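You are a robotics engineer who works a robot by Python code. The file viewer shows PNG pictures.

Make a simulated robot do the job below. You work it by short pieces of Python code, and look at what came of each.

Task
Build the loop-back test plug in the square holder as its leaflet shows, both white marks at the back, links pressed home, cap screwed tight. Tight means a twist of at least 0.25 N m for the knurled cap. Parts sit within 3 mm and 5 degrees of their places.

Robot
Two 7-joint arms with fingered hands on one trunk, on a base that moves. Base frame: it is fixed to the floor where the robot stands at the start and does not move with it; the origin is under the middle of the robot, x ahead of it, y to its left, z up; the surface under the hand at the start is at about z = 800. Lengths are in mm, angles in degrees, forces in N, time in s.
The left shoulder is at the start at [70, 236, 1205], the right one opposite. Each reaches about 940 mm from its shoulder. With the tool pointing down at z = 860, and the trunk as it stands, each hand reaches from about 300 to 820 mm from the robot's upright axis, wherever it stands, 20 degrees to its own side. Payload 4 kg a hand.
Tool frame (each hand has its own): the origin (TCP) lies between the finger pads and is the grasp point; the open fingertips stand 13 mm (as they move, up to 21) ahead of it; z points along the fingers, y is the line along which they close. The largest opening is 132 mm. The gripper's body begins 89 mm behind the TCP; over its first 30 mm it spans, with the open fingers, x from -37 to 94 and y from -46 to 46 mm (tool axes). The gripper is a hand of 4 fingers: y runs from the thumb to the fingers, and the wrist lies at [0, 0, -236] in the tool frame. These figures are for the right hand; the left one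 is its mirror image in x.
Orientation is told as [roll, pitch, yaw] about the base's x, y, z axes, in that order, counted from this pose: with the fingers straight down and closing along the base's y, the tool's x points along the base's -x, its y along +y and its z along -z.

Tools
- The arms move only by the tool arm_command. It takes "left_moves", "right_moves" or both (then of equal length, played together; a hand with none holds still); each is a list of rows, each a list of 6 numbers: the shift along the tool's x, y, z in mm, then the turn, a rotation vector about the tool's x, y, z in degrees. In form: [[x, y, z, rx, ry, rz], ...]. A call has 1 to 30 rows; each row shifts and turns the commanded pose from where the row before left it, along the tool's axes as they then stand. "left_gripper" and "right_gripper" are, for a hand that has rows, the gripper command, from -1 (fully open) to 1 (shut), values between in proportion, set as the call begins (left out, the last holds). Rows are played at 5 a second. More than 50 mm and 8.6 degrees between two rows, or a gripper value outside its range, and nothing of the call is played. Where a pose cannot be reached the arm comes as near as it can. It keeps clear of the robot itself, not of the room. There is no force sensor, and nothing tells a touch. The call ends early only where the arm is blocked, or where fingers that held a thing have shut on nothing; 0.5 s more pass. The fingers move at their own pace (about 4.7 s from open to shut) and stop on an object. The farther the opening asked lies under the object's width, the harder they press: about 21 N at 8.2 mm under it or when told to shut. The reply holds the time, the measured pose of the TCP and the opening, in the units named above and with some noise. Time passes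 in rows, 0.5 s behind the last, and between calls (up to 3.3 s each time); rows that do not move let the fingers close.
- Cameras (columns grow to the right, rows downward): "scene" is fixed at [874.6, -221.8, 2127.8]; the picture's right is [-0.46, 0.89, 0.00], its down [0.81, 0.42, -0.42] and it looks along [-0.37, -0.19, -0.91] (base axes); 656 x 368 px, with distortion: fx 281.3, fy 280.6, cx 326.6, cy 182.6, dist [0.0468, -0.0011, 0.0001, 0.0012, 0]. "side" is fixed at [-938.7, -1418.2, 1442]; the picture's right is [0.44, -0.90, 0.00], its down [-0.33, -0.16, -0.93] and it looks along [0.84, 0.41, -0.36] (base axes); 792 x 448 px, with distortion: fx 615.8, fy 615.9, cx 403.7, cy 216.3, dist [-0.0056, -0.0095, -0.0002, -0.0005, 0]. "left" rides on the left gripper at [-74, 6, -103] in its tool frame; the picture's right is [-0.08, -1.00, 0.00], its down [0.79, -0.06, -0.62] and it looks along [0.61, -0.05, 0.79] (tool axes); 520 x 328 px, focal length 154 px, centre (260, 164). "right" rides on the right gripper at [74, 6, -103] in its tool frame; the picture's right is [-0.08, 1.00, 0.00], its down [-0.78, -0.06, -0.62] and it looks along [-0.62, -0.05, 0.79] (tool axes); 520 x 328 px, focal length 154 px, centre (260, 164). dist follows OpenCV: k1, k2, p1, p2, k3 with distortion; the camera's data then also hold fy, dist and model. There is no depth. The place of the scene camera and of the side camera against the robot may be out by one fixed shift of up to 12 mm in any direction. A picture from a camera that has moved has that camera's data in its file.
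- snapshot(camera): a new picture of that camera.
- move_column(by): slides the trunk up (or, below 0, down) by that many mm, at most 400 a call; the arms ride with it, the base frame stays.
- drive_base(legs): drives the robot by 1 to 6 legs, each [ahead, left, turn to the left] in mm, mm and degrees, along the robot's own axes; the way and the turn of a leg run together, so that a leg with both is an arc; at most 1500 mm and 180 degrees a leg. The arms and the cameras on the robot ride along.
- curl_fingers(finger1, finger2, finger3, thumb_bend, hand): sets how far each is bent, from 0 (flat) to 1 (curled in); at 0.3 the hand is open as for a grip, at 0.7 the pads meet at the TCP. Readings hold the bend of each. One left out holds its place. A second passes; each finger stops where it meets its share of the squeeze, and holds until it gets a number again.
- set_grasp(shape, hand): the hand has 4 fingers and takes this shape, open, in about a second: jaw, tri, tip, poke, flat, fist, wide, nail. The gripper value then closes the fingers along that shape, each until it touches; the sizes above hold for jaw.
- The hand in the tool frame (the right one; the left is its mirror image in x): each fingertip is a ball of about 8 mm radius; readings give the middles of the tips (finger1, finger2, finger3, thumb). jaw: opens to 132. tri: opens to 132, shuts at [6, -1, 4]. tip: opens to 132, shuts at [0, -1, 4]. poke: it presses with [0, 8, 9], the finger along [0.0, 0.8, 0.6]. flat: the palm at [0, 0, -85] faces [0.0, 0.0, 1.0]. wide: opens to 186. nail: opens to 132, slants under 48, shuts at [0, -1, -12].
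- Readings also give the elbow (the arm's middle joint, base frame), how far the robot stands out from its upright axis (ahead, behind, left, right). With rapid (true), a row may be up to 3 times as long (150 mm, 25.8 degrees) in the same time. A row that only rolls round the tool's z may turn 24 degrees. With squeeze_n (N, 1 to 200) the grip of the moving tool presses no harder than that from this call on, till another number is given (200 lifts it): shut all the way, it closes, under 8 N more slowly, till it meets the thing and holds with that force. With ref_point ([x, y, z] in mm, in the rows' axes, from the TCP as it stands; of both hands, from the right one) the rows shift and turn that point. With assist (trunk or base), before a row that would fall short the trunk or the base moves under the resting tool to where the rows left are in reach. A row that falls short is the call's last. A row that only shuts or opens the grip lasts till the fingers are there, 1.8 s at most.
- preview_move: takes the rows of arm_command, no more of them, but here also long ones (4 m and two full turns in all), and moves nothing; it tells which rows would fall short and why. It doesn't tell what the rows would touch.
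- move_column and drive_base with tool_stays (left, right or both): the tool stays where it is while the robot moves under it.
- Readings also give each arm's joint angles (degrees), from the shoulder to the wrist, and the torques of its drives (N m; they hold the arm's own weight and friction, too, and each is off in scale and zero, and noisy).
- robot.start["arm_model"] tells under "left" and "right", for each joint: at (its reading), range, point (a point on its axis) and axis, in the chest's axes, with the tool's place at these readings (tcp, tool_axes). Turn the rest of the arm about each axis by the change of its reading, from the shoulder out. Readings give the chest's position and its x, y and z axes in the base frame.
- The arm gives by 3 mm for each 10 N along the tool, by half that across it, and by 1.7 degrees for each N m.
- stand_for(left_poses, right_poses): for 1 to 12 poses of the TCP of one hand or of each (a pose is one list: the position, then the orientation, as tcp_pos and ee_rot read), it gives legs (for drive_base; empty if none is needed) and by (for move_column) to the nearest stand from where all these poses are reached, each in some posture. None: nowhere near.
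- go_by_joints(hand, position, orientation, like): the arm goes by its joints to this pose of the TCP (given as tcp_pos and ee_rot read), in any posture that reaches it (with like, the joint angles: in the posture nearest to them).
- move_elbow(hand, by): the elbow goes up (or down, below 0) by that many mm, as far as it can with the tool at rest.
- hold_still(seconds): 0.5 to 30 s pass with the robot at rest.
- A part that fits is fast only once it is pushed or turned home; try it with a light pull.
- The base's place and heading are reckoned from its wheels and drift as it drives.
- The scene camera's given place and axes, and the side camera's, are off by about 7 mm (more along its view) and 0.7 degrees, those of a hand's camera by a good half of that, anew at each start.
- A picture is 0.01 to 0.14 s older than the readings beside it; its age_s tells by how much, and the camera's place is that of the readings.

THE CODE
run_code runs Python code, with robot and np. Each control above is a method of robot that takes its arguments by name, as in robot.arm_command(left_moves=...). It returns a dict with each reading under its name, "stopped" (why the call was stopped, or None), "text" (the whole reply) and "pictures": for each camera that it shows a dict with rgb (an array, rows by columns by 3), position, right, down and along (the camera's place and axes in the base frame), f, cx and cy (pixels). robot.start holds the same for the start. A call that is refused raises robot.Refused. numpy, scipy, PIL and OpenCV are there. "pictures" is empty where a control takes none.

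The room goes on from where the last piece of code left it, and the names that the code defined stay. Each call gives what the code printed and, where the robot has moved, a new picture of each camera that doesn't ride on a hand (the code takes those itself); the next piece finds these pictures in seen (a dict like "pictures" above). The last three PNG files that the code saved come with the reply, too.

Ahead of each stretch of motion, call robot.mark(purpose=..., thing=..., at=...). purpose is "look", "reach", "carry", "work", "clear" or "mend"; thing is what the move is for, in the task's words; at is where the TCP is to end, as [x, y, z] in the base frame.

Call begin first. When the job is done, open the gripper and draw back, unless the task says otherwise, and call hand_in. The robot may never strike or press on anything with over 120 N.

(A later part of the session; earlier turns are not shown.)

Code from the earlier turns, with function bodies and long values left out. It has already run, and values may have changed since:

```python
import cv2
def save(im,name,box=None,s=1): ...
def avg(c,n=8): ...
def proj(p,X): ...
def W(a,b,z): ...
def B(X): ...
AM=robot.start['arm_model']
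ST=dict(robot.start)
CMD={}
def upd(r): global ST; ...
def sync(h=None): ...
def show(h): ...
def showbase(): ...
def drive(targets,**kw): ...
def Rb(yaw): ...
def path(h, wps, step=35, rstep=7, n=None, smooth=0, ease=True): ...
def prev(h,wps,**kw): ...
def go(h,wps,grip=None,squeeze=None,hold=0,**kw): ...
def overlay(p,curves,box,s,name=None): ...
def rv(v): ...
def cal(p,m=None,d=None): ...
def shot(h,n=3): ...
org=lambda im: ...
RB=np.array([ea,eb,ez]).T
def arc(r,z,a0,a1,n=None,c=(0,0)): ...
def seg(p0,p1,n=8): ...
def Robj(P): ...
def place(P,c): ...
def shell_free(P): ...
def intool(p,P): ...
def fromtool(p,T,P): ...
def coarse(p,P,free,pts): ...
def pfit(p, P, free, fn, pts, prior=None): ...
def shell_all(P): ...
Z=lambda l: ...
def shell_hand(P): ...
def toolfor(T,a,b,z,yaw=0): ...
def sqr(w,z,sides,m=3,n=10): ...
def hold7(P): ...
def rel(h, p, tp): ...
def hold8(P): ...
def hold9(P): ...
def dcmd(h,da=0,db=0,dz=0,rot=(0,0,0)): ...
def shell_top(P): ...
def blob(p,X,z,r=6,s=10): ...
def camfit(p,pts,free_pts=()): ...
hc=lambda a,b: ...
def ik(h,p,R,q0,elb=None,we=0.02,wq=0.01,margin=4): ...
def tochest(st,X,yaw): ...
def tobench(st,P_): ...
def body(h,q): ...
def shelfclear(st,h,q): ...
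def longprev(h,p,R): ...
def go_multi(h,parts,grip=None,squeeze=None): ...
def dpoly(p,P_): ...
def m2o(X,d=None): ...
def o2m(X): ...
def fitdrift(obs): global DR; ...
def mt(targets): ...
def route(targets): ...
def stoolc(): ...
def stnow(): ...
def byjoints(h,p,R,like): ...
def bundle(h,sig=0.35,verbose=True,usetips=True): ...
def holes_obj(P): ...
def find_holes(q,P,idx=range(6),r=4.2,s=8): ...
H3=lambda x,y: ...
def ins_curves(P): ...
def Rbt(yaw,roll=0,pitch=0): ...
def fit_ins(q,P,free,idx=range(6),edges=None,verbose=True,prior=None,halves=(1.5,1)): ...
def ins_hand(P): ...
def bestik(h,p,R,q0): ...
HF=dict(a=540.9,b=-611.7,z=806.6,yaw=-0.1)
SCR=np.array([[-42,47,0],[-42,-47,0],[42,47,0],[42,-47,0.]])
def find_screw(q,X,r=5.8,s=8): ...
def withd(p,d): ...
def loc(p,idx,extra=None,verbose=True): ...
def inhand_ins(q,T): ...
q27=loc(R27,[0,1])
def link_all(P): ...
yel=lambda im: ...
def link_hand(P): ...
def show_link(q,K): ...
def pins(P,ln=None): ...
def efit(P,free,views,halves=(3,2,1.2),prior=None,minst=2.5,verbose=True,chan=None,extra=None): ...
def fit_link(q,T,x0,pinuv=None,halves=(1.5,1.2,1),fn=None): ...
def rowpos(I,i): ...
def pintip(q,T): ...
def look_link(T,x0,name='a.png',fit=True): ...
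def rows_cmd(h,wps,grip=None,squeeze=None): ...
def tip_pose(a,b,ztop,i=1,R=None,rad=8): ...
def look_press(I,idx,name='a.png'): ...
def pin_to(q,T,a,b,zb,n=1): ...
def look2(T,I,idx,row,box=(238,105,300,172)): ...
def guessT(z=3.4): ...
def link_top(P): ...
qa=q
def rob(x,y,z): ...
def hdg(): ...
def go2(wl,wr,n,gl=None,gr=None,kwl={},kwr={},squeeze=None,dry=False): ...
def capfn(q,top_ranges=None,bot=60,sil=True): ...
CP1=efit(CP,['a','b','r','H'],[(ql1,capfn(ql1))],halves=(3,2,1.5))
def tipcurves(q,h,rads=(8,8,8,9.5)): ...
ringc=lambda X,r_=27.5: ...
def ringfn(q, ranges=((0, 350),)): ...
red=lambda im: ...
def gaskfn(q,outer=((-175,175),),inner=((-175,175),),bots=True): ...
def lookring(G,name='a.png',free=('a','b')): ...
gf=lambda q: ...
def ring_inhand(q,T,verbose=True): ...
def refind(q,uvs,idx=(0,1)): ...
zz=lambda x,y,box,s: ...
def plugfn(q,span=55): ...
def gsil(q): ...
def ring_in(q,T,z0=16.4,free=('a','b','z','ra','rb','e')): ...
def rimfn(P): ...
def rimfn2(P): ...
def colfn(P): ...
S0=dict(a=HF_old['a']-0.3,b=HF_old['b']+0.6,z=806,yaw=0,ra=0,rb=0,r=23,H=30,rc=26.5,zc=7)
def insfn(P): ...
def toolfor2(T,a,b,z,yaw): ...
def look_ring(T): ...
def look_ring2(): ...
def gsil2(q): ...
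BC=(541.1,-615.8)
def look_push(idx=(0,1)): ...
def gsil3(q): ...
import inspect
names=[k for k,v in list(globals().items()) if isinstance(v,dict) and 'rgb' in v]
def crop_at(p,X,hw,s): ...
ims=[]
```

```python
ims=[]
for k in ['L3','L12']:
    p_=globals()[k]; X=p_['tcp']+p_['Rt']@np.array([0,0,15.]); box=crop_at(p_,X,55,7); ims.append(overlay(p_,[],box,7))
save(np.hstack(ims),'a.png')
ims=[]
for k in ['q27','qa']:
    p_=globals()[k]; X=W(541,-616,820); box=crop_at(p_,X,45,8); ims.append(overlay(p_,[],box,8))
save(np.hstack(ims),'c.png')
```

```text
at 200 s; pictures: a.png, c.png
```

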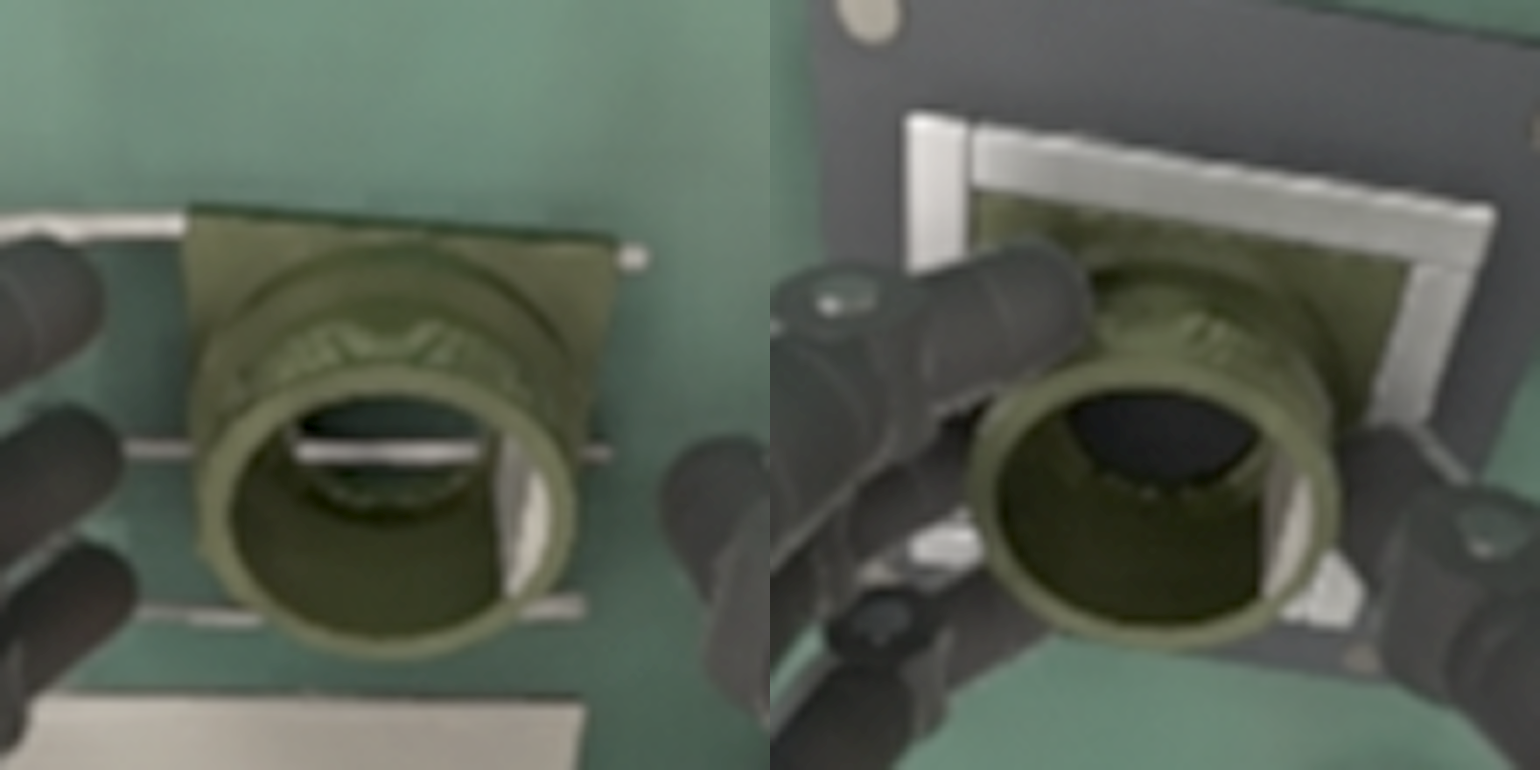

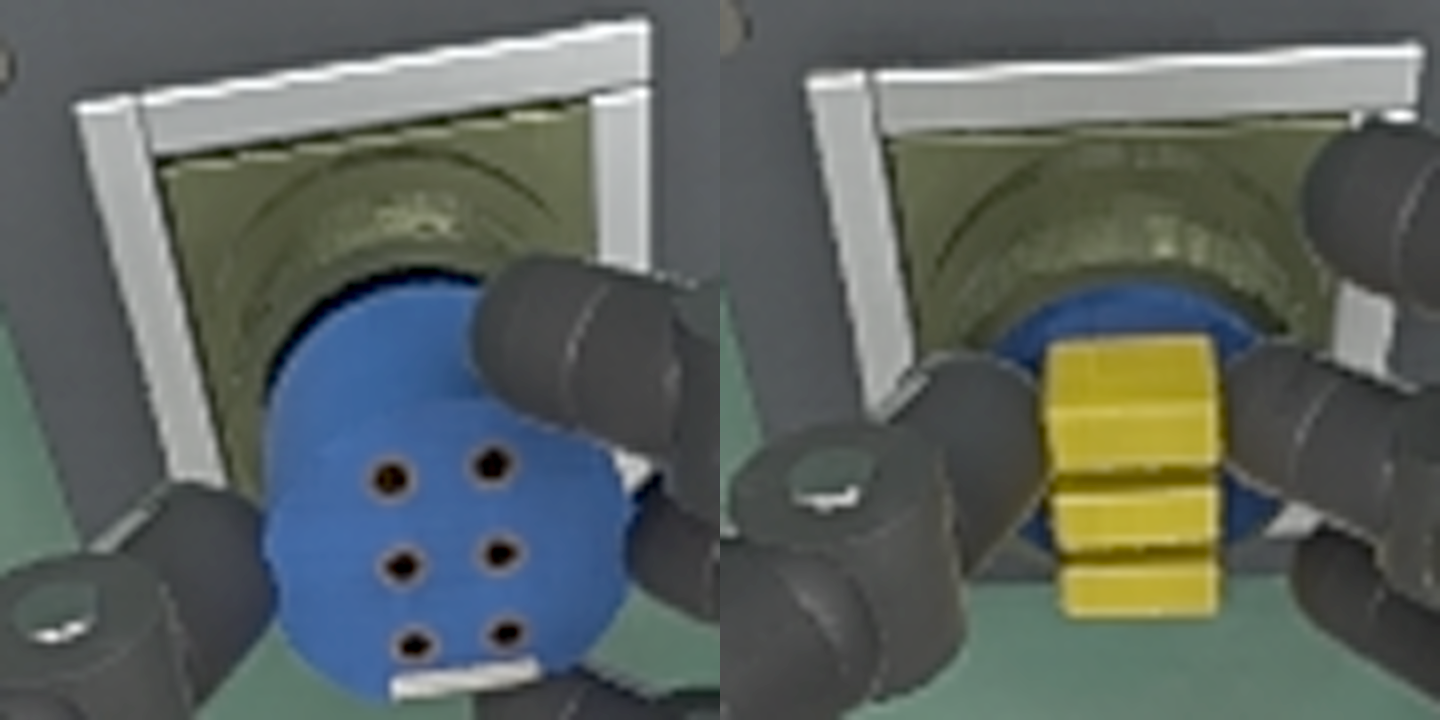

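```python
def enh(p,box,s,curves=[],cols=None,lo=2,hi=98):
    im=p['rgb'][box[1]:box[3],box[0]:box[2]].astype(float).mean(2); im=cv2.resize(im,None,fx=s,fy=s,interpolation=cv2.INTER_CUBIC)
    im=np.clip((im-lo)/(hi-lo),0,1); im=np.repeat((255*im).astype(np.uint8)[:,:,None],3,2)
    for i,c in enumerate(curves):
        q_=(proj(p,c)-np.array(box[:2])+.5)*s-.5
        for x,y in q_: cv2.circle(im,(int(round(x)),int(round(y))),2,cols[i] if cols else (255,0,255),-1)
    return im
Sx=dict(S0)
cs=[place(Sx,arc(27,3,100,260,n=12)),place(Sx,arc(27,7,100,260,n=12)),place(Sx,arc(27,12,100,260,n=12)),place(Sx,arc(23,12,100,260,n=12)),place(Sx,arc(23,30,100,260,n=12))]
cols=[(255,0,0),(0,255,0),(0,128,255),(0,255,255),(255,0,255)]
ims=[]
for p_ in (q27,qa):
    u=proj(p_,W(520,-611,818)[None])[0].astype(int); box=(u[0]-35,u[1]-18,u[0]+35,u[1]+22)
    ims.append(np.hstack([enh(p_,box,11,lo=30,hi=90),enh(p_,box,11,cs,cols,lo=30,hi=90)]))
save(np.vstack(ims),'a.png')
```

```text
at 200 s; pictures: a.png
```

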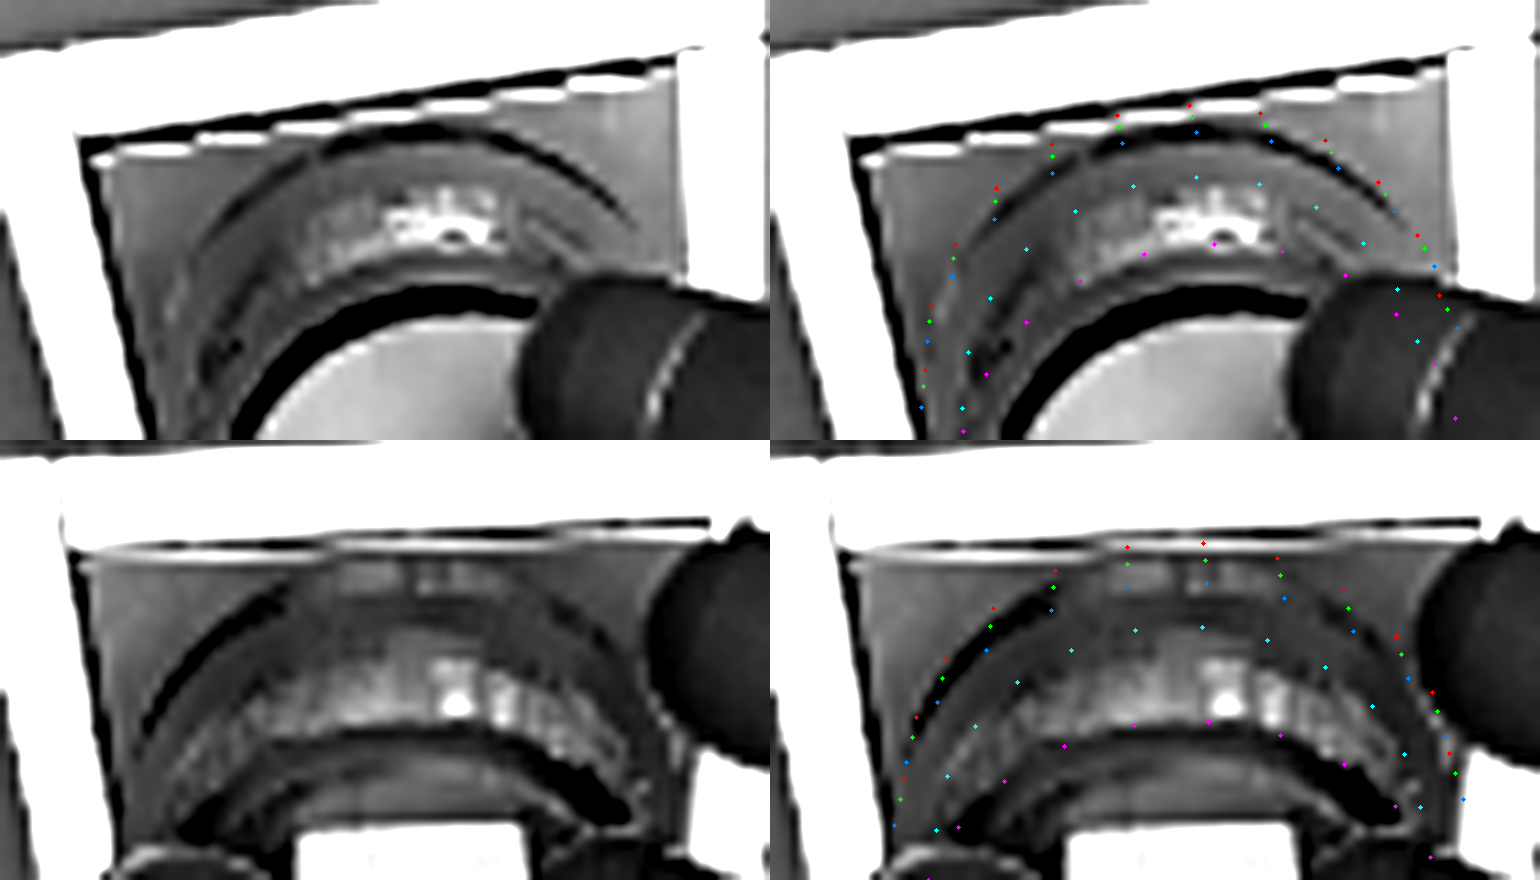

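```python
plc=shot('left',5); qlc=cal(plc)
X=B(qlc['tcp']+qlc['Rt']@np.array([0,-1.5,26.5]))
CPh=dict(CP1,a=X[0],b=X[1],z=X[2])
fn=capfn(qlc)
u=proj(qlc,qlc['tcp'][None])[0].astype(int); print(u)
boxc=(u[0]-65,u[1]-60,u[0]+65,u[1]+55)
save(np.hstack([overlay(qlc,[],boxc,6),overlay(qlc,[place(CPh,c) for c in fn(CPh)],boxc,6)]),'a.png')
route([(250,-225,-48)])
```

```text
[258 162]
[ 19. -22. -33.] end [ 250. -225.] -48 min stool,shelf,rear,armshelf,-max a low,leg,bucket [  54. 1113.  925.  822. -665.  153. 1297.]
at 200 s; pictures: a.png
```

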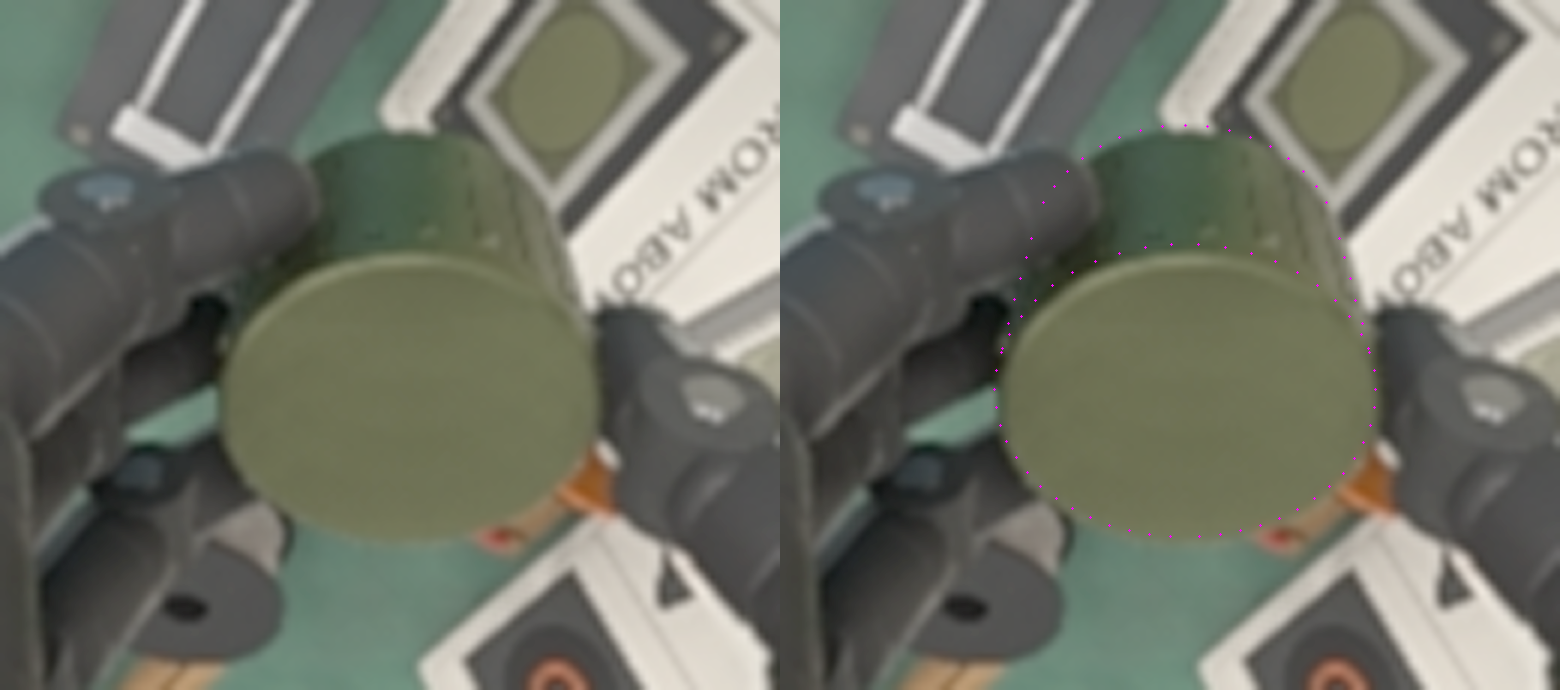

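```python
def capfn2(q,top=(-175,175),bot=(-60,60),sils=(-1,1)):
    def fn(P):
        v=Robj(P).T@(B(q['position'])-np.array([P['a'],P['b'],P['z']])); az=np.degrees(np.arctan2(v[1],v[0])); d=np.hypot(v[0],v[1])
        o=[arc(P['r'],P['H'],az+top[0],az+top[1],n=int((top[1]-top[0])/6))]
        if bot: o.append(arc(P['r'],0,az+bot[0],az+bot[1],n=int((bot[1]-bot[0])/5)))
        al=np.degrees(np.arccos(P['r']/d))
        for s in sils:
            t=np.radians(az+s*al); o.append(seg([P['r']*np.cos(t),P['r']*np.sin(t),3],[P['r']*np.cos(t),P['r']*np.sin(t),P['H']-6],8))
        return o
    return fn
for s in (-1,1): print(s,proj(qlc,place(CPh,capfn2(qlc,sils=(s,))(CPh)[-1]))[0])
fnc=capfn2(qlc,bot=(-40,65),sils=(1,))
if proj(qlc,place(CPh,fnc(CPh)[-1]))[0,0]<258: fnc=capfn2(qlc,bot=(-65,40),sils=(-1,)); print('flip')
CPh=efit(CPh,['a','b','z','ra','rb'],[(qlc,fnc)])
TC=intool(qlc,CPh); print(TC[0],TC[1][:,2])
CPh2=efit(CPh,['a','b','z','ra','rb','H'],[(qlc,fnc)]); T2=intool(qlc,CPh2); print(T2[0],T2[1][:,2])
save(np.hstack([overlay(qlc,[],boxc,6),overlay(qlc,[place(CPh,c) for c in fnc(CPh)],boxc,6)]),'a.png')
# other stored views of the held cap
for k in ['ql3','ql4','ql5','ql6','ql_']:
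    q_=globals()[k]; X=B(q_['tcp']+q_['Rt']@TC[0]); P_=dict(CP1,a=X[0],b=X[1],z=X[2])
    f_=capfn2(q_,bot=(-40,65),sils=(1,))
    if proj(q_,place(P_,f_(P_)[-1]))[0,0]<258: f_=capfn2(q_,bot=(-65,40),sils=(-1,))
    P_=efit(P_,['a','b','z','ra','rb'],[(q_,f_)]); T_=intool(q_,P_); print(k,T_[0],np.degrees(T_[1][:2,2]))
print(np.degrees(TC[1][:2,2]))
wr=[(W(540.5,-616,900),Rbt(-48,0)),(W(500,-690,1000),Rb(-40))]
prev('right',wr,n=8,smooth=25)
```

```text
-1 [285.79 141.25]
1 [234.35 141.24]
flip
a=577.05(0.17) b=-170.85(0.15) z=1009.87(0.22) ra=0.02(0.19) rb=1.36(0.26) n 82 med px 0.37
[-0.21 -1.51 25.03] [ 0.01 -0.02 -1.  ]
a=575.72(0.25) b=-169.33(0.26) z=1014.37(0.73) ra=0.68(0.25) rb=2.98(0.36) H=33.00(0.49) n 75 med px 0.27
[-2.18 -1.11 20.53] [ 0.04 -0.04 -1.  ]
a=616.12(0.15) b=295.92(0.14) z=802.68(0.17) ra=0.51(0.24) rb=0.24(0.21) n 81 med px 0.23
ql3 [-0.15 -1.17 24.42] [0.55 0.16]
a=619.14(0.15) b=294.85(0.12) z=827.32(0.17) ra=0.62(0.23) rb=0.25(0.20) n 84 med px 0.23
ql4 [-0.25 -1.24 24.39] [0.66 0.22]
a=454.00(0.15) b=58.10(0.11) z=1125.36(0.16) ra=0.80(0.22) rb=0.24(0.19) n 78 med px 0.13
ql5 [ 0.1  -1.24 25.05] [0.69 0.31]
a=647.47(0.16) b=-223.74(0.13) z=1125.42(0.17) ra=1.00(0.23) rb=0.45(0.21) n 80 med px 0.24
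ql6 [-0.52 -1.35 24.59] [0.96 0.17]
a=577.37(0.18) b=-170.64(0.14) z=1009.40(0.21) ra=-0.05(0.20) rb=1.65(0.26) n 79 med px 0.34
ql_ [-0.08 -1.56 25.4 ] [ 0.86 -1.53]
[ 0.77 -1.25]
8 every row is in reach
right fingertips at the last pose, as now bent (base frame): [[237.0, -788.0, 994.0], [248.0, -808.0, 994.0], [259.0, -828.0, 994.0], [190.0, -840.0, 996.0]]
at 200 s; pictures: scene, side, a.png
```

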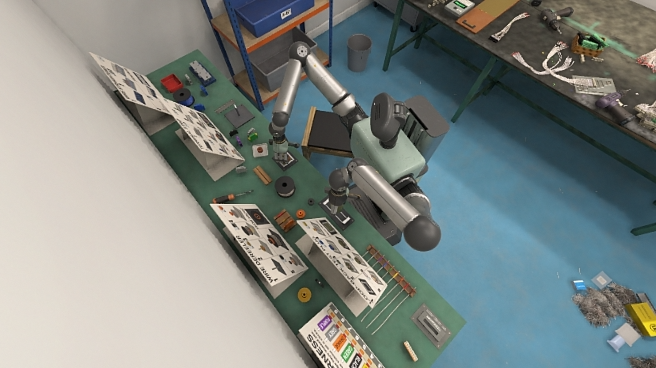

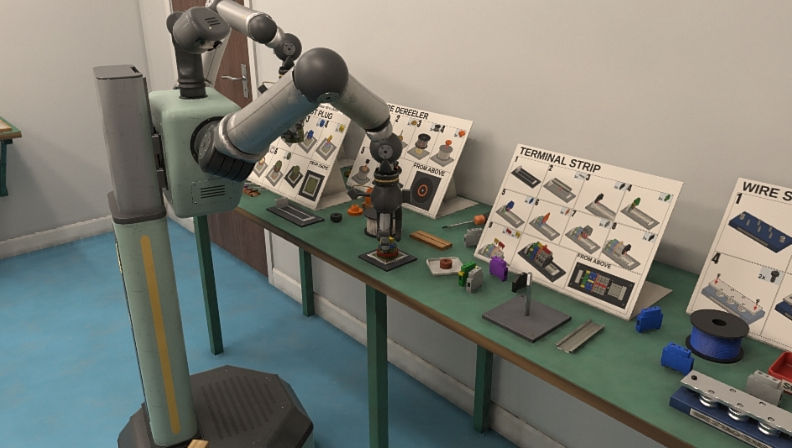

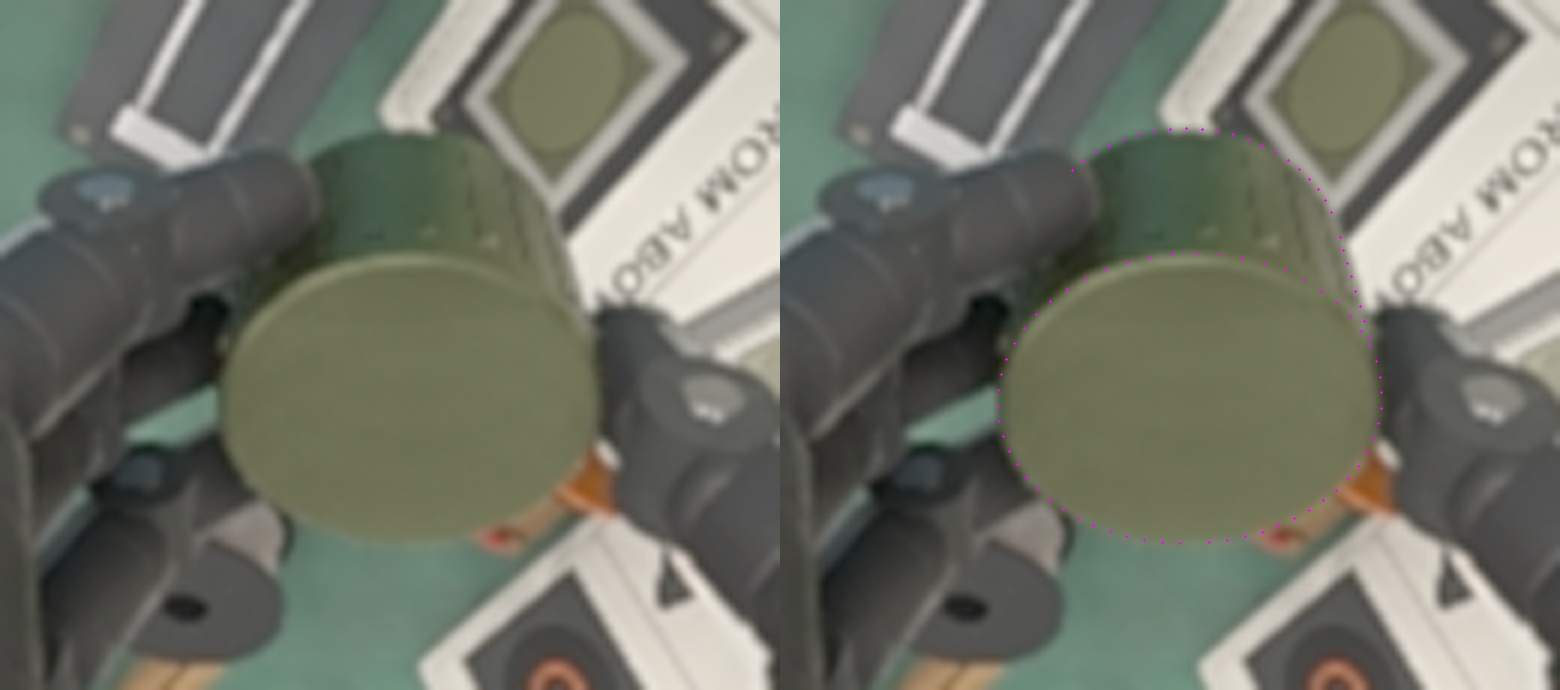

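```python
wr=[(W(540,-616.2,895),Rbt(-48,0)),(W(520,-650,1010),Rb(-48))]
robot.mark(purpose='clear',thing='red ring',at=wr[-1][0].tolist())
go('right',wr,n=6,smooth=20); show('right')
pr9=shot('right'); qr9=cal(pr9)
u=proj(qr9,W(541,-616,820)[None])[0].astype(int); print(u)
save(overlay(qr9,[place(HF,SCR)],(max(0,u[0]-60),max(0,u[1]-50),u[0]+60,u[1]+50),8),'a.png')
```

```text
err [3.76 0.46 0.2 ] [ 0.04 -0.09 -0.3 ]
right t 201.5 bench [ 523.76 -649.54 1010.2 ] rot [0.1, 0.0, -69.3] gap 47.8 
  q [-3.9, 134.5, 19.2, 119.5, -74.2, 43.5, 78.9] tau [7.27, 13.04, 4.73, -3.22, 0.12, 0.0, 0.08] 
  elbow [ 220.36 -677.85 1338.1 ] chest [ 229.55 -185.02 1089.2 ] tips [[23.4, 32.0, 5.3], [-0.1, 31.5, 5.1], [-23.8, 32.3, 5.2], [-0.3, -34.4, 2.3]]
[281  84]
at 202 s; pictures: scene, side, a.png
```

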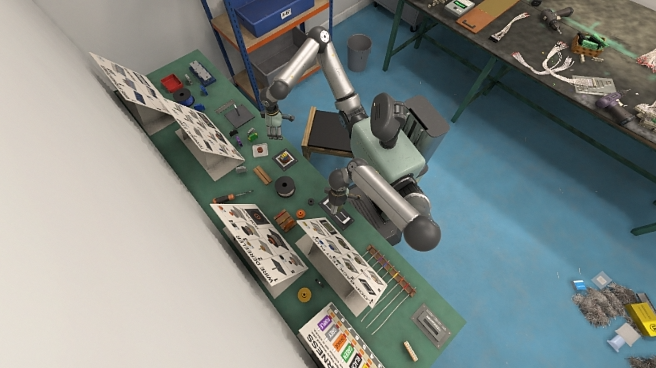

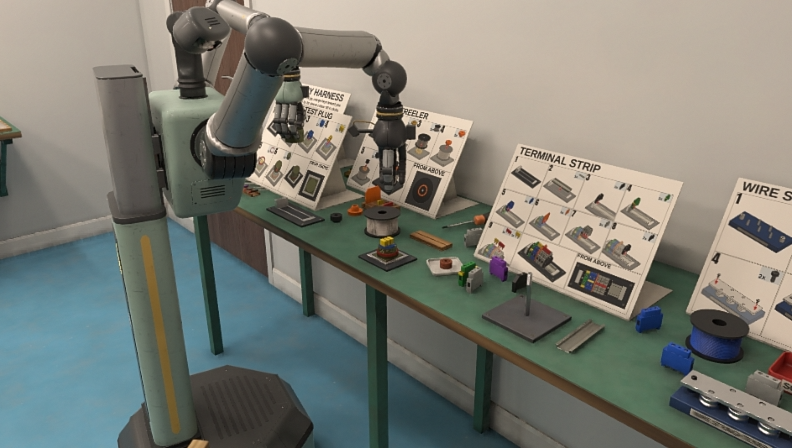

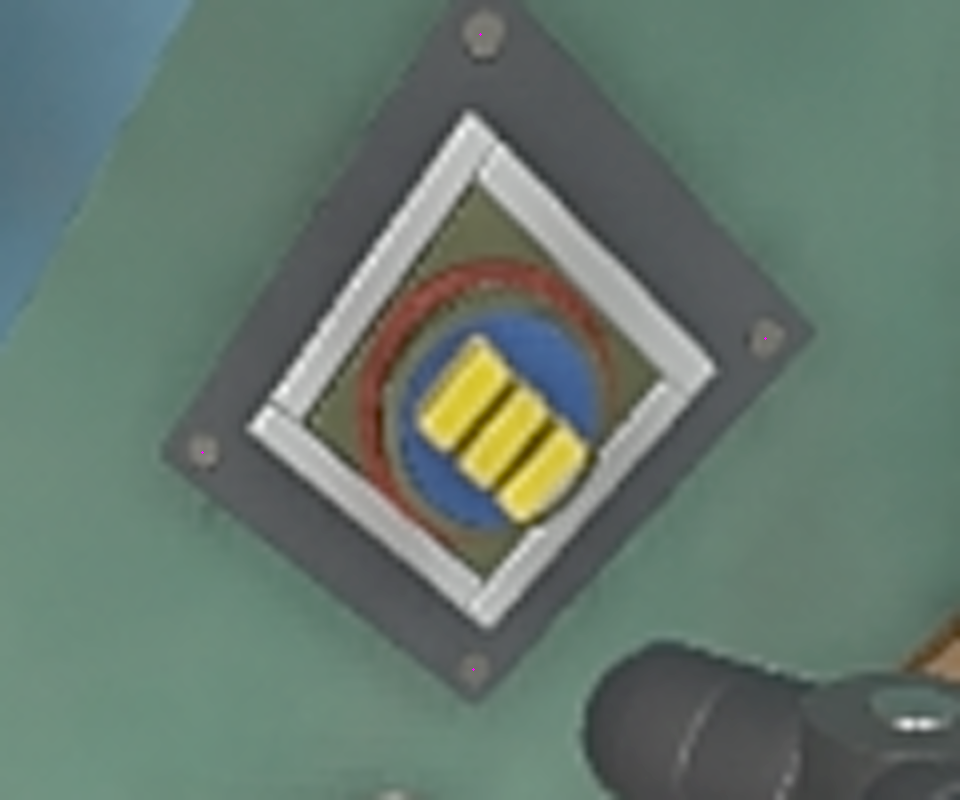

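```python
side_ring=avg('side',6); overlay(side_ring,[],(360,220,415,272),16,'b.png')
print(AM['left']['range'])
for hd_ in (-38,-44,-50,-56):
    st=(244,-200,hd_,1089)
    out=[]
    q0_=[121,-2,-120,90,-58,31,150]
    for yaw in (195,30,-130):
        p_,R_=tochest(st,np.array([547.4,-630,850.]),RB.T@Rb(yaw)) if False else (None,None)
    print(hd_)
```

```text
[[-66.0, 170.0], [-23.0, 147.0], [-147.0, 147.0], [2.0, 144.0], [-84.0, 84.0], [-115.0, 115.0], [-172.0, 172.0]]
-38
-44
-50
-56
(st, X, yaw)
at 202 s; pictures: b.png
```

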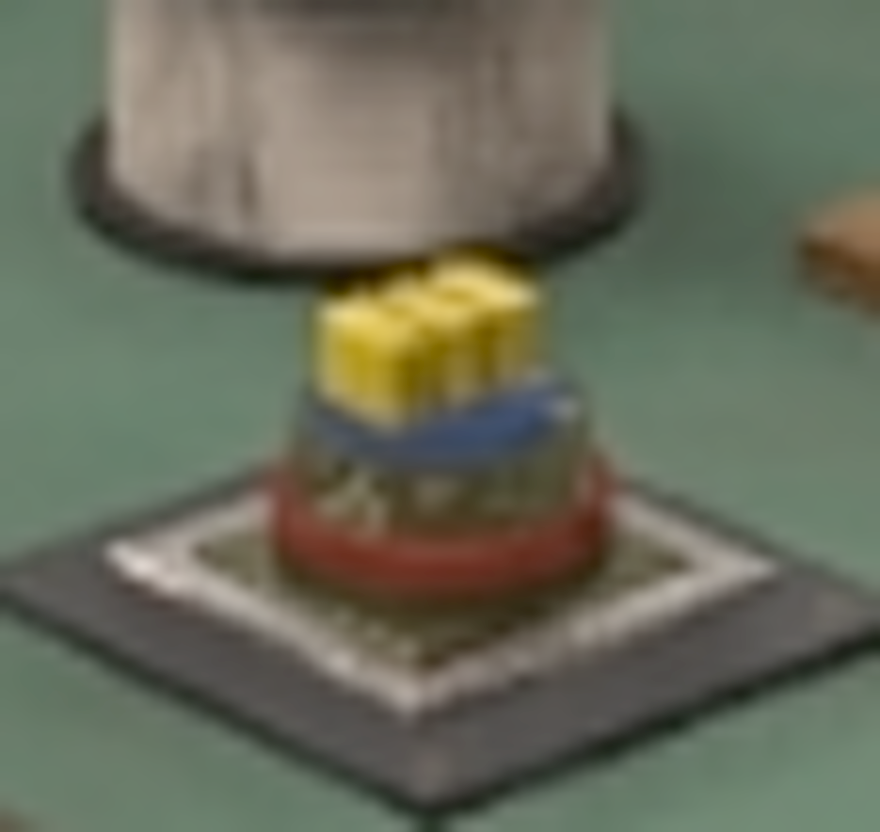

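```python
for st in [(244,-200,-40,1089),(244,-200,-48,1089),(244,-200,-55,1089),(250,-225,-48,1089),(250,-225,-55,1089)]:
    o=[]
    for yaw,q7 in ((190,150),(30,-10),(-120,-160)):
        p_,R_=tochest(st,[547.4,-630,850.],yaw); o.append(bestik('left',p_,R_,[121,-2,-120,90,-58,31,q7]))
    print(st,o)
route([(244,-200,-52)])
```

```text
(244, -200, -40, 1089) [([120, -16, -120, 73, -60, 39, 142], 0.0, 7), ([120, -16, -120, 73, -60, 39, -18], 0.0, 7), ([126, -19, -129, 76, -46, 44, -159], 0.0, 4)]
(244, -200, -48, 1089) [([120, -5, -120, 83, -61, 34, 147], 0.0, 18), ([121, -5, -121, 83, -60, 34, -13], 0.0, 18), ([124, -7, -126, 85, -52, 37, -159], 0.0, 13)]
(244, -200, -55, 1089) [([121, 4, -121, 91, -62, 30, 151], 0.0, 21), ([122, 4, -123, 91, -59, 31, -8], 0.0, 24), ([124, 3, -126, 92, -55, 33, -156], 0.0, 16)]
(250, -225, -48, 1089) [([121, -2, -118, 90, -61, 31, 150], 0.0, 21), ([122, -2, -120, 90, -58, 32, -9], 0.0, 21), ([125, -4, -123, 91, -53, 34, -156], 0.0, 16)]
(250, -225, -55, 1089) [([122, 7, -120, 98, -61, 28, 154], 0.0, 18), ([124, 6, -122, 98, -58, 29, -5], 0.0, 25), ([125, 6, -124, 99, -55, 31, -153], 0.0, 19)]
[  1.  -3. -37.] end [ 244. -200.] -52 min stool,shelf,rear,armshelf,-max a low,leg,bucket [  72. 1138.  924.  832. -663.  177. 1311.]
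at 202 s; pictures: none, as the robot has not moved
```

```python
c0=B(np.array(ST['chest position'])); v=B(CMD['left'][0])-c0; e=c0+rv([0,0,-40])@v
robot.mark(purpose='carry',thing='knurled cap',at=W(*e).tolist())
r=upd(robot.drive_base(legs=[[0,0,-40]])); print(r['stopped']); sync(); showbase(); show('left'); show('right')
pl7=shot('left',4); ql7=cal(pl7)
u=proj(ql7,W(541,-616,820)[None])[0].astype(int); print(u)
save(overlay(ql7,[place(HF,SCR)],(0,0,520,328),3),'a.png')
```

```text
None
base [ 226.4  -184.63] heading(bench) -54.2 stands out [466.0, 288.0, 459.0, 561.0] trunk [-570.0, 370.0]
left t 203.8 bench [ 502.43 -396.69 1036.8 ] rot [-0.1, 0.1, 58.8] gap 40.9 
  q [150.8, 31.1, -103.4, 129.5, -69.0, 51.4, 56.2] tau [11.05, -1.69, 5.32, -7.42, 0.27, -0.02, -0.13] 
  elbow [ 680.86 -142.14 1360.5 ] chest [ 229.38 -186.8  1089.7 ] tips [[-23.5, 19.6, 5.1], [0.1, 30.3, 3.6], [22.6, 21.3, 4.7], [-0.3, -34.7, 4.9]]
right t 203.8 bench [ 156.33 -730.39 1009.8 ] rot [0.0, -0.1, -108.9] gap 47.8 
  q [-3.9, 134.5, 19.3, 119.6, -74.1, 43.4, 79.2] tau [7.42, 12.82, 4.43, -3.6, -0.07, 0.06, 0.0] 
  elbow [ -89.94 -555.1  1337.8 ] chest [ 229.38 -186.8  1089.7 ] tips [[23.4, 32.0, 5.3], [-0.1, 31.5, 5.1], [-23.8, 32.3, 5.2], [-0.3, -34.4, 2.3]]
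[281 175]
at 204 s; pictures: scene, side, a.png
```

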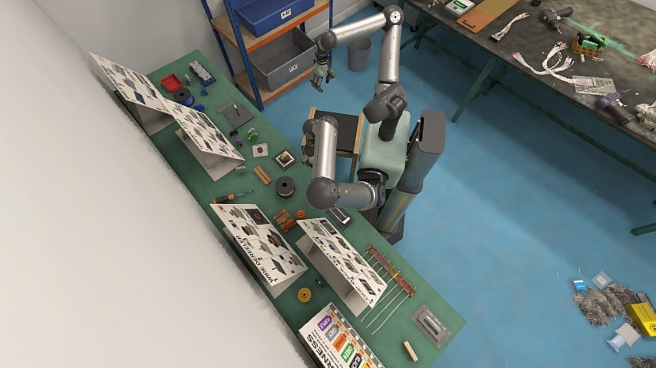

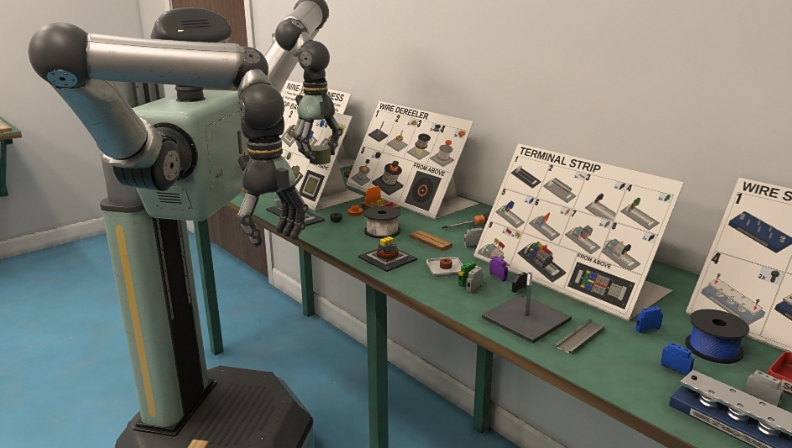

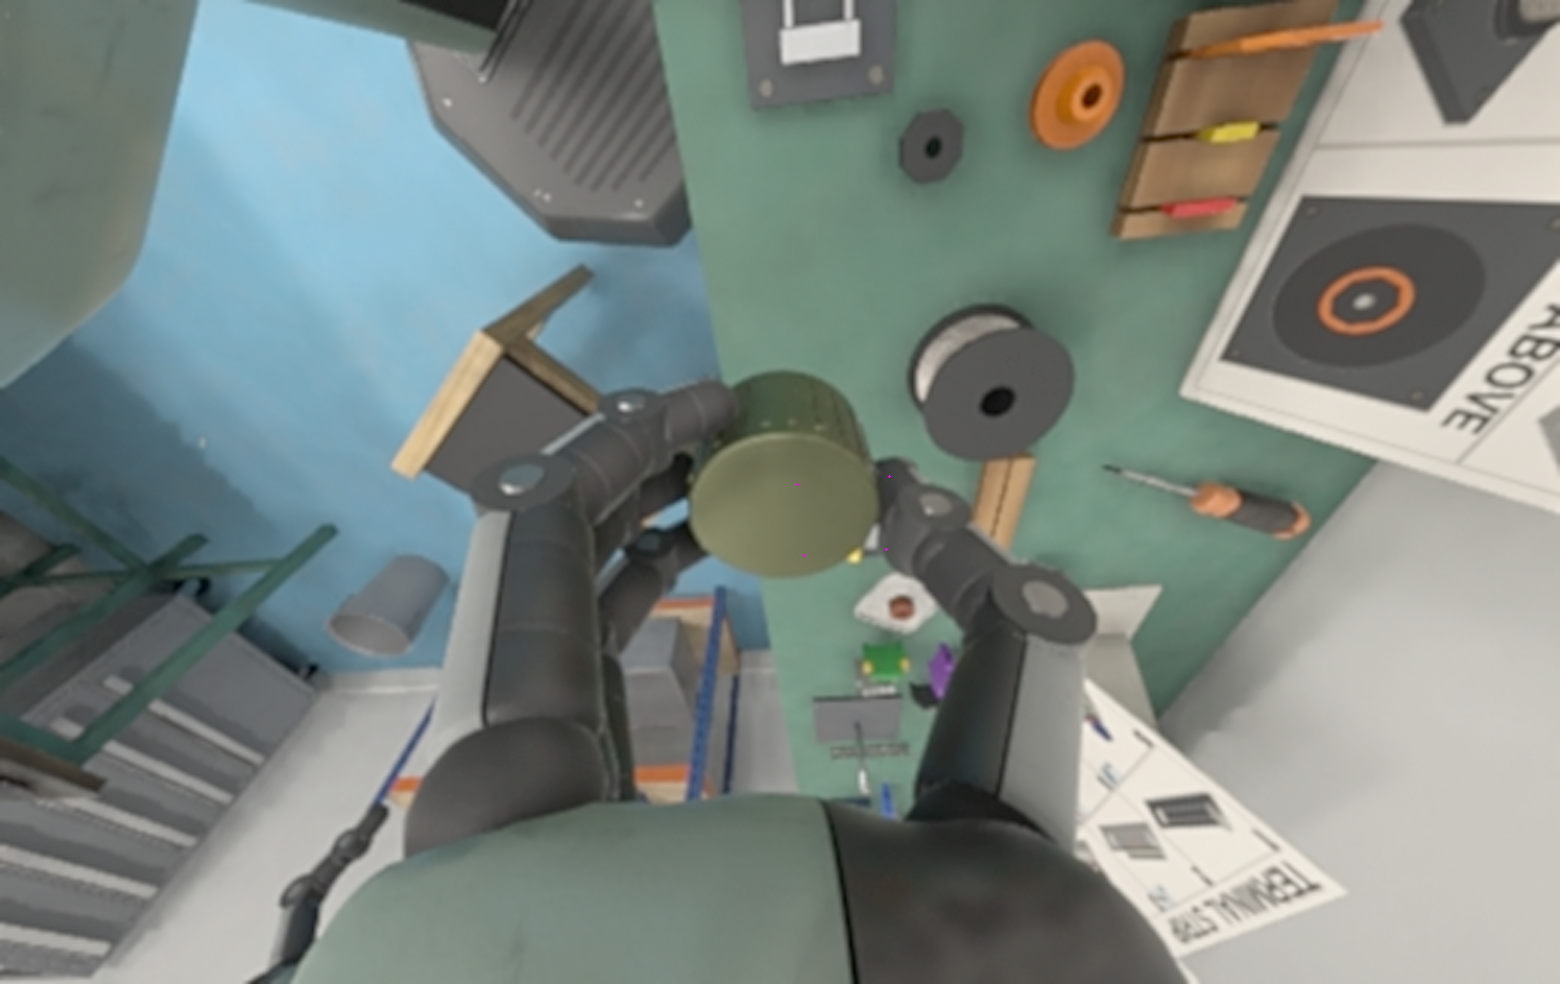

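```python
wl=[(W(535,-590,975),Rb(172)),(W(541,-617,915),Rb(197))]
r=prev('left',wl,n=17,smooth=40)
if 'every row is in reach' in r['text']:
    robot.mark(purpose='carry',thing='knurled cap',at=wl[-1][0].tolist())
    go('left',wl,n=17,smooth=40); show('left')
    pl8=shot('left',5); ql8=cal(pl8)
    save(overlay(ql8,[place(HF,SCR)],(170,30,350,220),6),'a.png')
    overlay(avg('side',3),[],(355,200,420,272),14,'b.png')
```

```text
17 every row is in reach
left fingertips at the last pose, as now bent (base frame): [[261.0, -789.0, 909.0], [283.0, -800.0, 910.0], [307.0, -793.0, 909.0], [288.0, -735.0, 910.0]]
err [ 1.09  0.63 -2.2 ] [-0.3   0.02  0.  ]
left t 207.7 bench [ 542.09 -616.37  912.8 ] rot [0.3, 0.0, 176.0] gap 41.4 
  q [124.8, 6.0, -115.5, 88.4, -69.4, 34.7, 152.4] tau [20.29, 1.33, 6.97, -6.94, 0.17, -0.01, -0.28] 
  elbow [ 636.73 -336.36 1280.3 ] chest [ 227.62 -187.8  1089.2 ] tips [[-22.7, 20.5, 4.9], [0.5, 30.8, 4.2], [22.9, 21.9, 5.5], [0.2, -34.4, 3.5]]
at 208 s; pictures: scene, side, a.png, b.png
```

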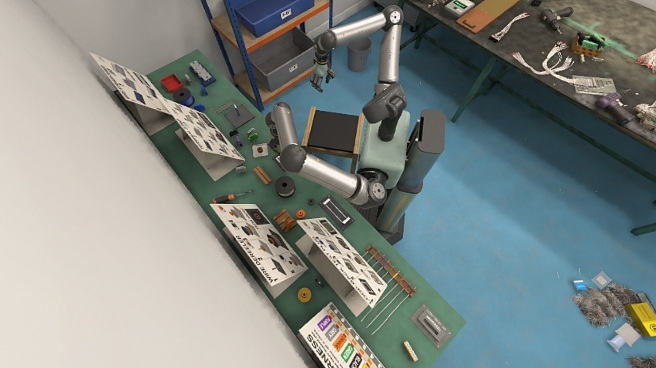

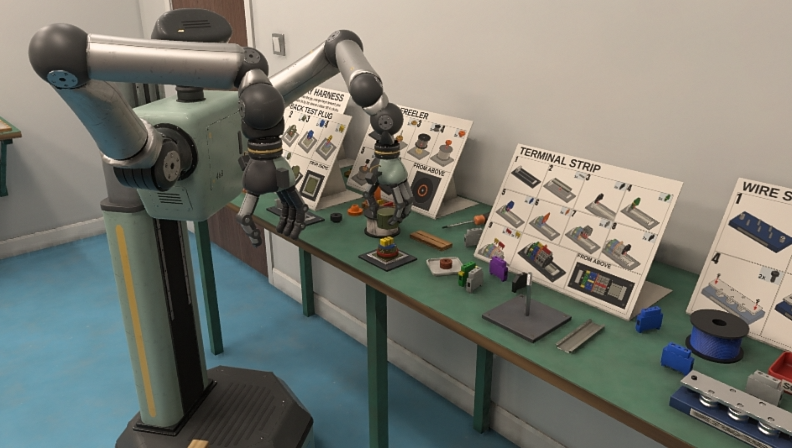

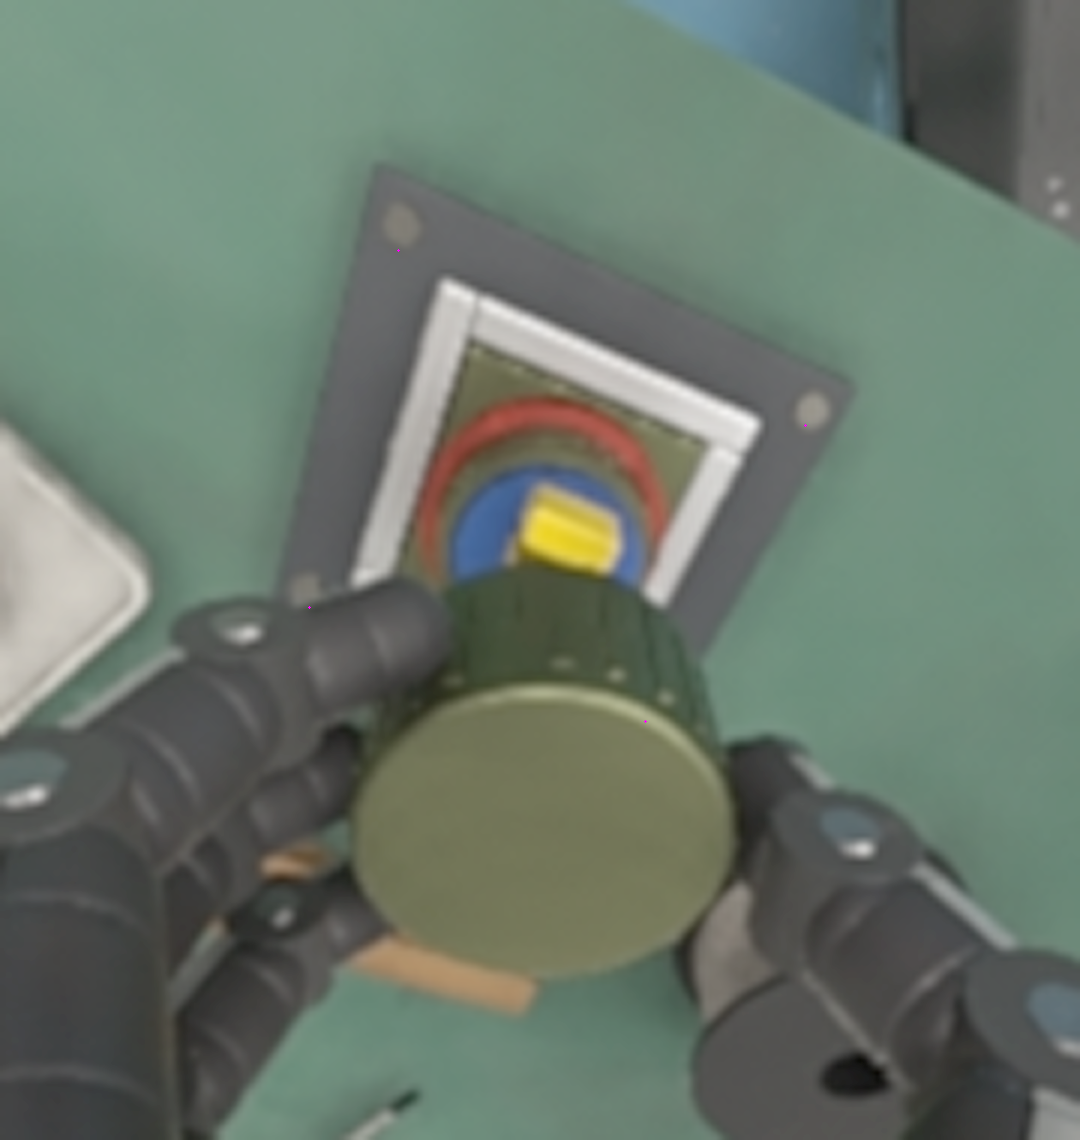

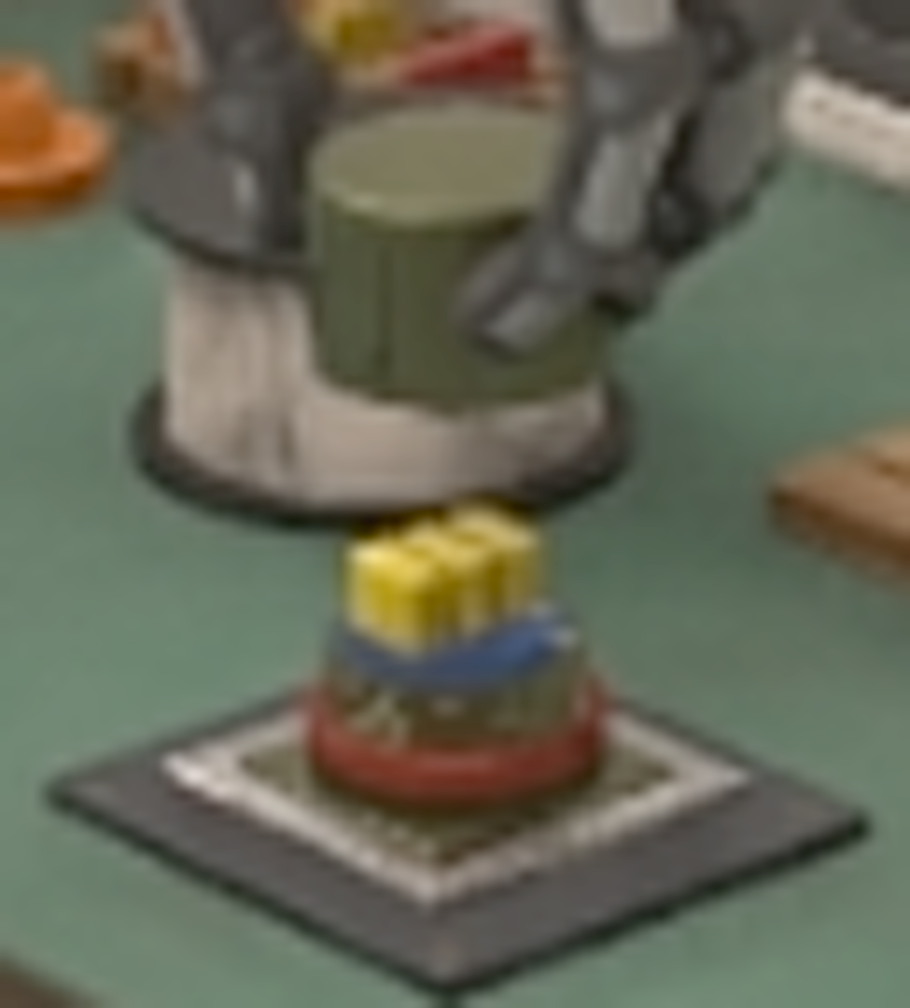

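```python
HF_old=dict(HF); BC_old=np.array(BC[:2],float)
# barrel offset from holder by the last right-camera picture (4 screws)
q9=loc(pr9,(0,1,2,3))
def blue(im): return np.repeat((im[:,:,2]-0.5*(im[:,:,0]+im[:,:,1]))[:,:,None],3,2)
P9=dict(a=BC[0],b=BC[1],z=838.7,r=19.45)
P9=efit(P9,['a','b','r'],[(q9,lambda P:[arc(P['r'],0,-130,-55,n=10),arc(P['r'],-1.5,50,210,n=20)])],chan=blue,halves=(2,1.2))
print('insert off holder',P9['a']-HF['a'],P9['b']-HF['b'],'BC off',BC_old-[HF['a'],HF['b']])
bx=(170,30,350,220)
refind(ql8,[zz(812,410,bx,6),zz(401,224,bx,6)],(0,1))
q8=loc(pl8,(0,1))
BCn=np.array([HF['a'],HF['b']])+BC_old-[HF_old['a'],HF_old['b']]
print('BCn',BCn,'tcp',B(q8['tcp']))
def fitcap(q_,T=None,free=('a','b','z','ra','rb'),bot=(-65,40)):
    T=TC if T is None else T
    X=B(q_['tcp']+q_['Rt']@T[0]); P_=dict(CP1,a=X[0],b=X[1],z=X[2]); f_=capfn2(q_,bot=bot,sils=(-1,))
    P_=efit(P_,list(free),[(q_,f_)]); T_=intool(q_,P_); print('  in tool',T_[0],np.degrees(T_[1][:2,2])); return P_,f_,T_
P8,f8,T8=fitcap(q8)
Sx=dict(S0,a=BCn[0],b=BCn[1])
Pi=efit(dict(a=BCn[0],b=BCn[1],z=836,r=19.45),['a','b'],[(q8,lambda P:[arc(P['r'],0,105,290,n=25)])],chan=blue,halves=(2,1.2))
save(overlay(q8,[place(HF,SCR),place(Sx,arc(23,30,90,300)),place(Sx,arc(19.45,30,90,300)),place(Sx,arc(27.4,12,90,300))]+[place(P8,c) for c in f8(P8)],(215,55,320,200),8),'a.png')
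```

```text
loc d [-0.07 -0.26 -0.14] [-0.02  0.01  0.11] rad [3.5 3.1 3.4 3.7] res [-0.09 -0.02  0.06  0.03  0.04  0.03  0.   -0.04]
a=540.90(0.17) b=-615.73(0.11) r=19.75(0.10) n 29 med px 0.08
insert off holder 0.06398616706644589 0.817547208446058 BC off [0.26 0.74]
holder [ 536.98 -617.4    -0.93] res [-0.   -0.21  0.    0.21]
loc d [ 0.07  0.11 -0.68] [-0.01 -0.02 -0.  ] rad [3.5 3.3] res [-0.04 -0.02  0.04  0.01]
BCn [ 537.24 -616.66] tcp [ 542.16 -616.26  912.12]
a=541.77(0.14) b=-615.11(0.17) z=887.47(0.19) ra=-0.77(0.27) rb=0.33(0.16) n 79 med px 0.23
  in tool [-0.05 -1.36 24.64] [ 0.58 -0.31]
a=536.90(0.13) b=-616.43(0.14) n 25 med px 0.29
at 208 s; pictures: a.png
```

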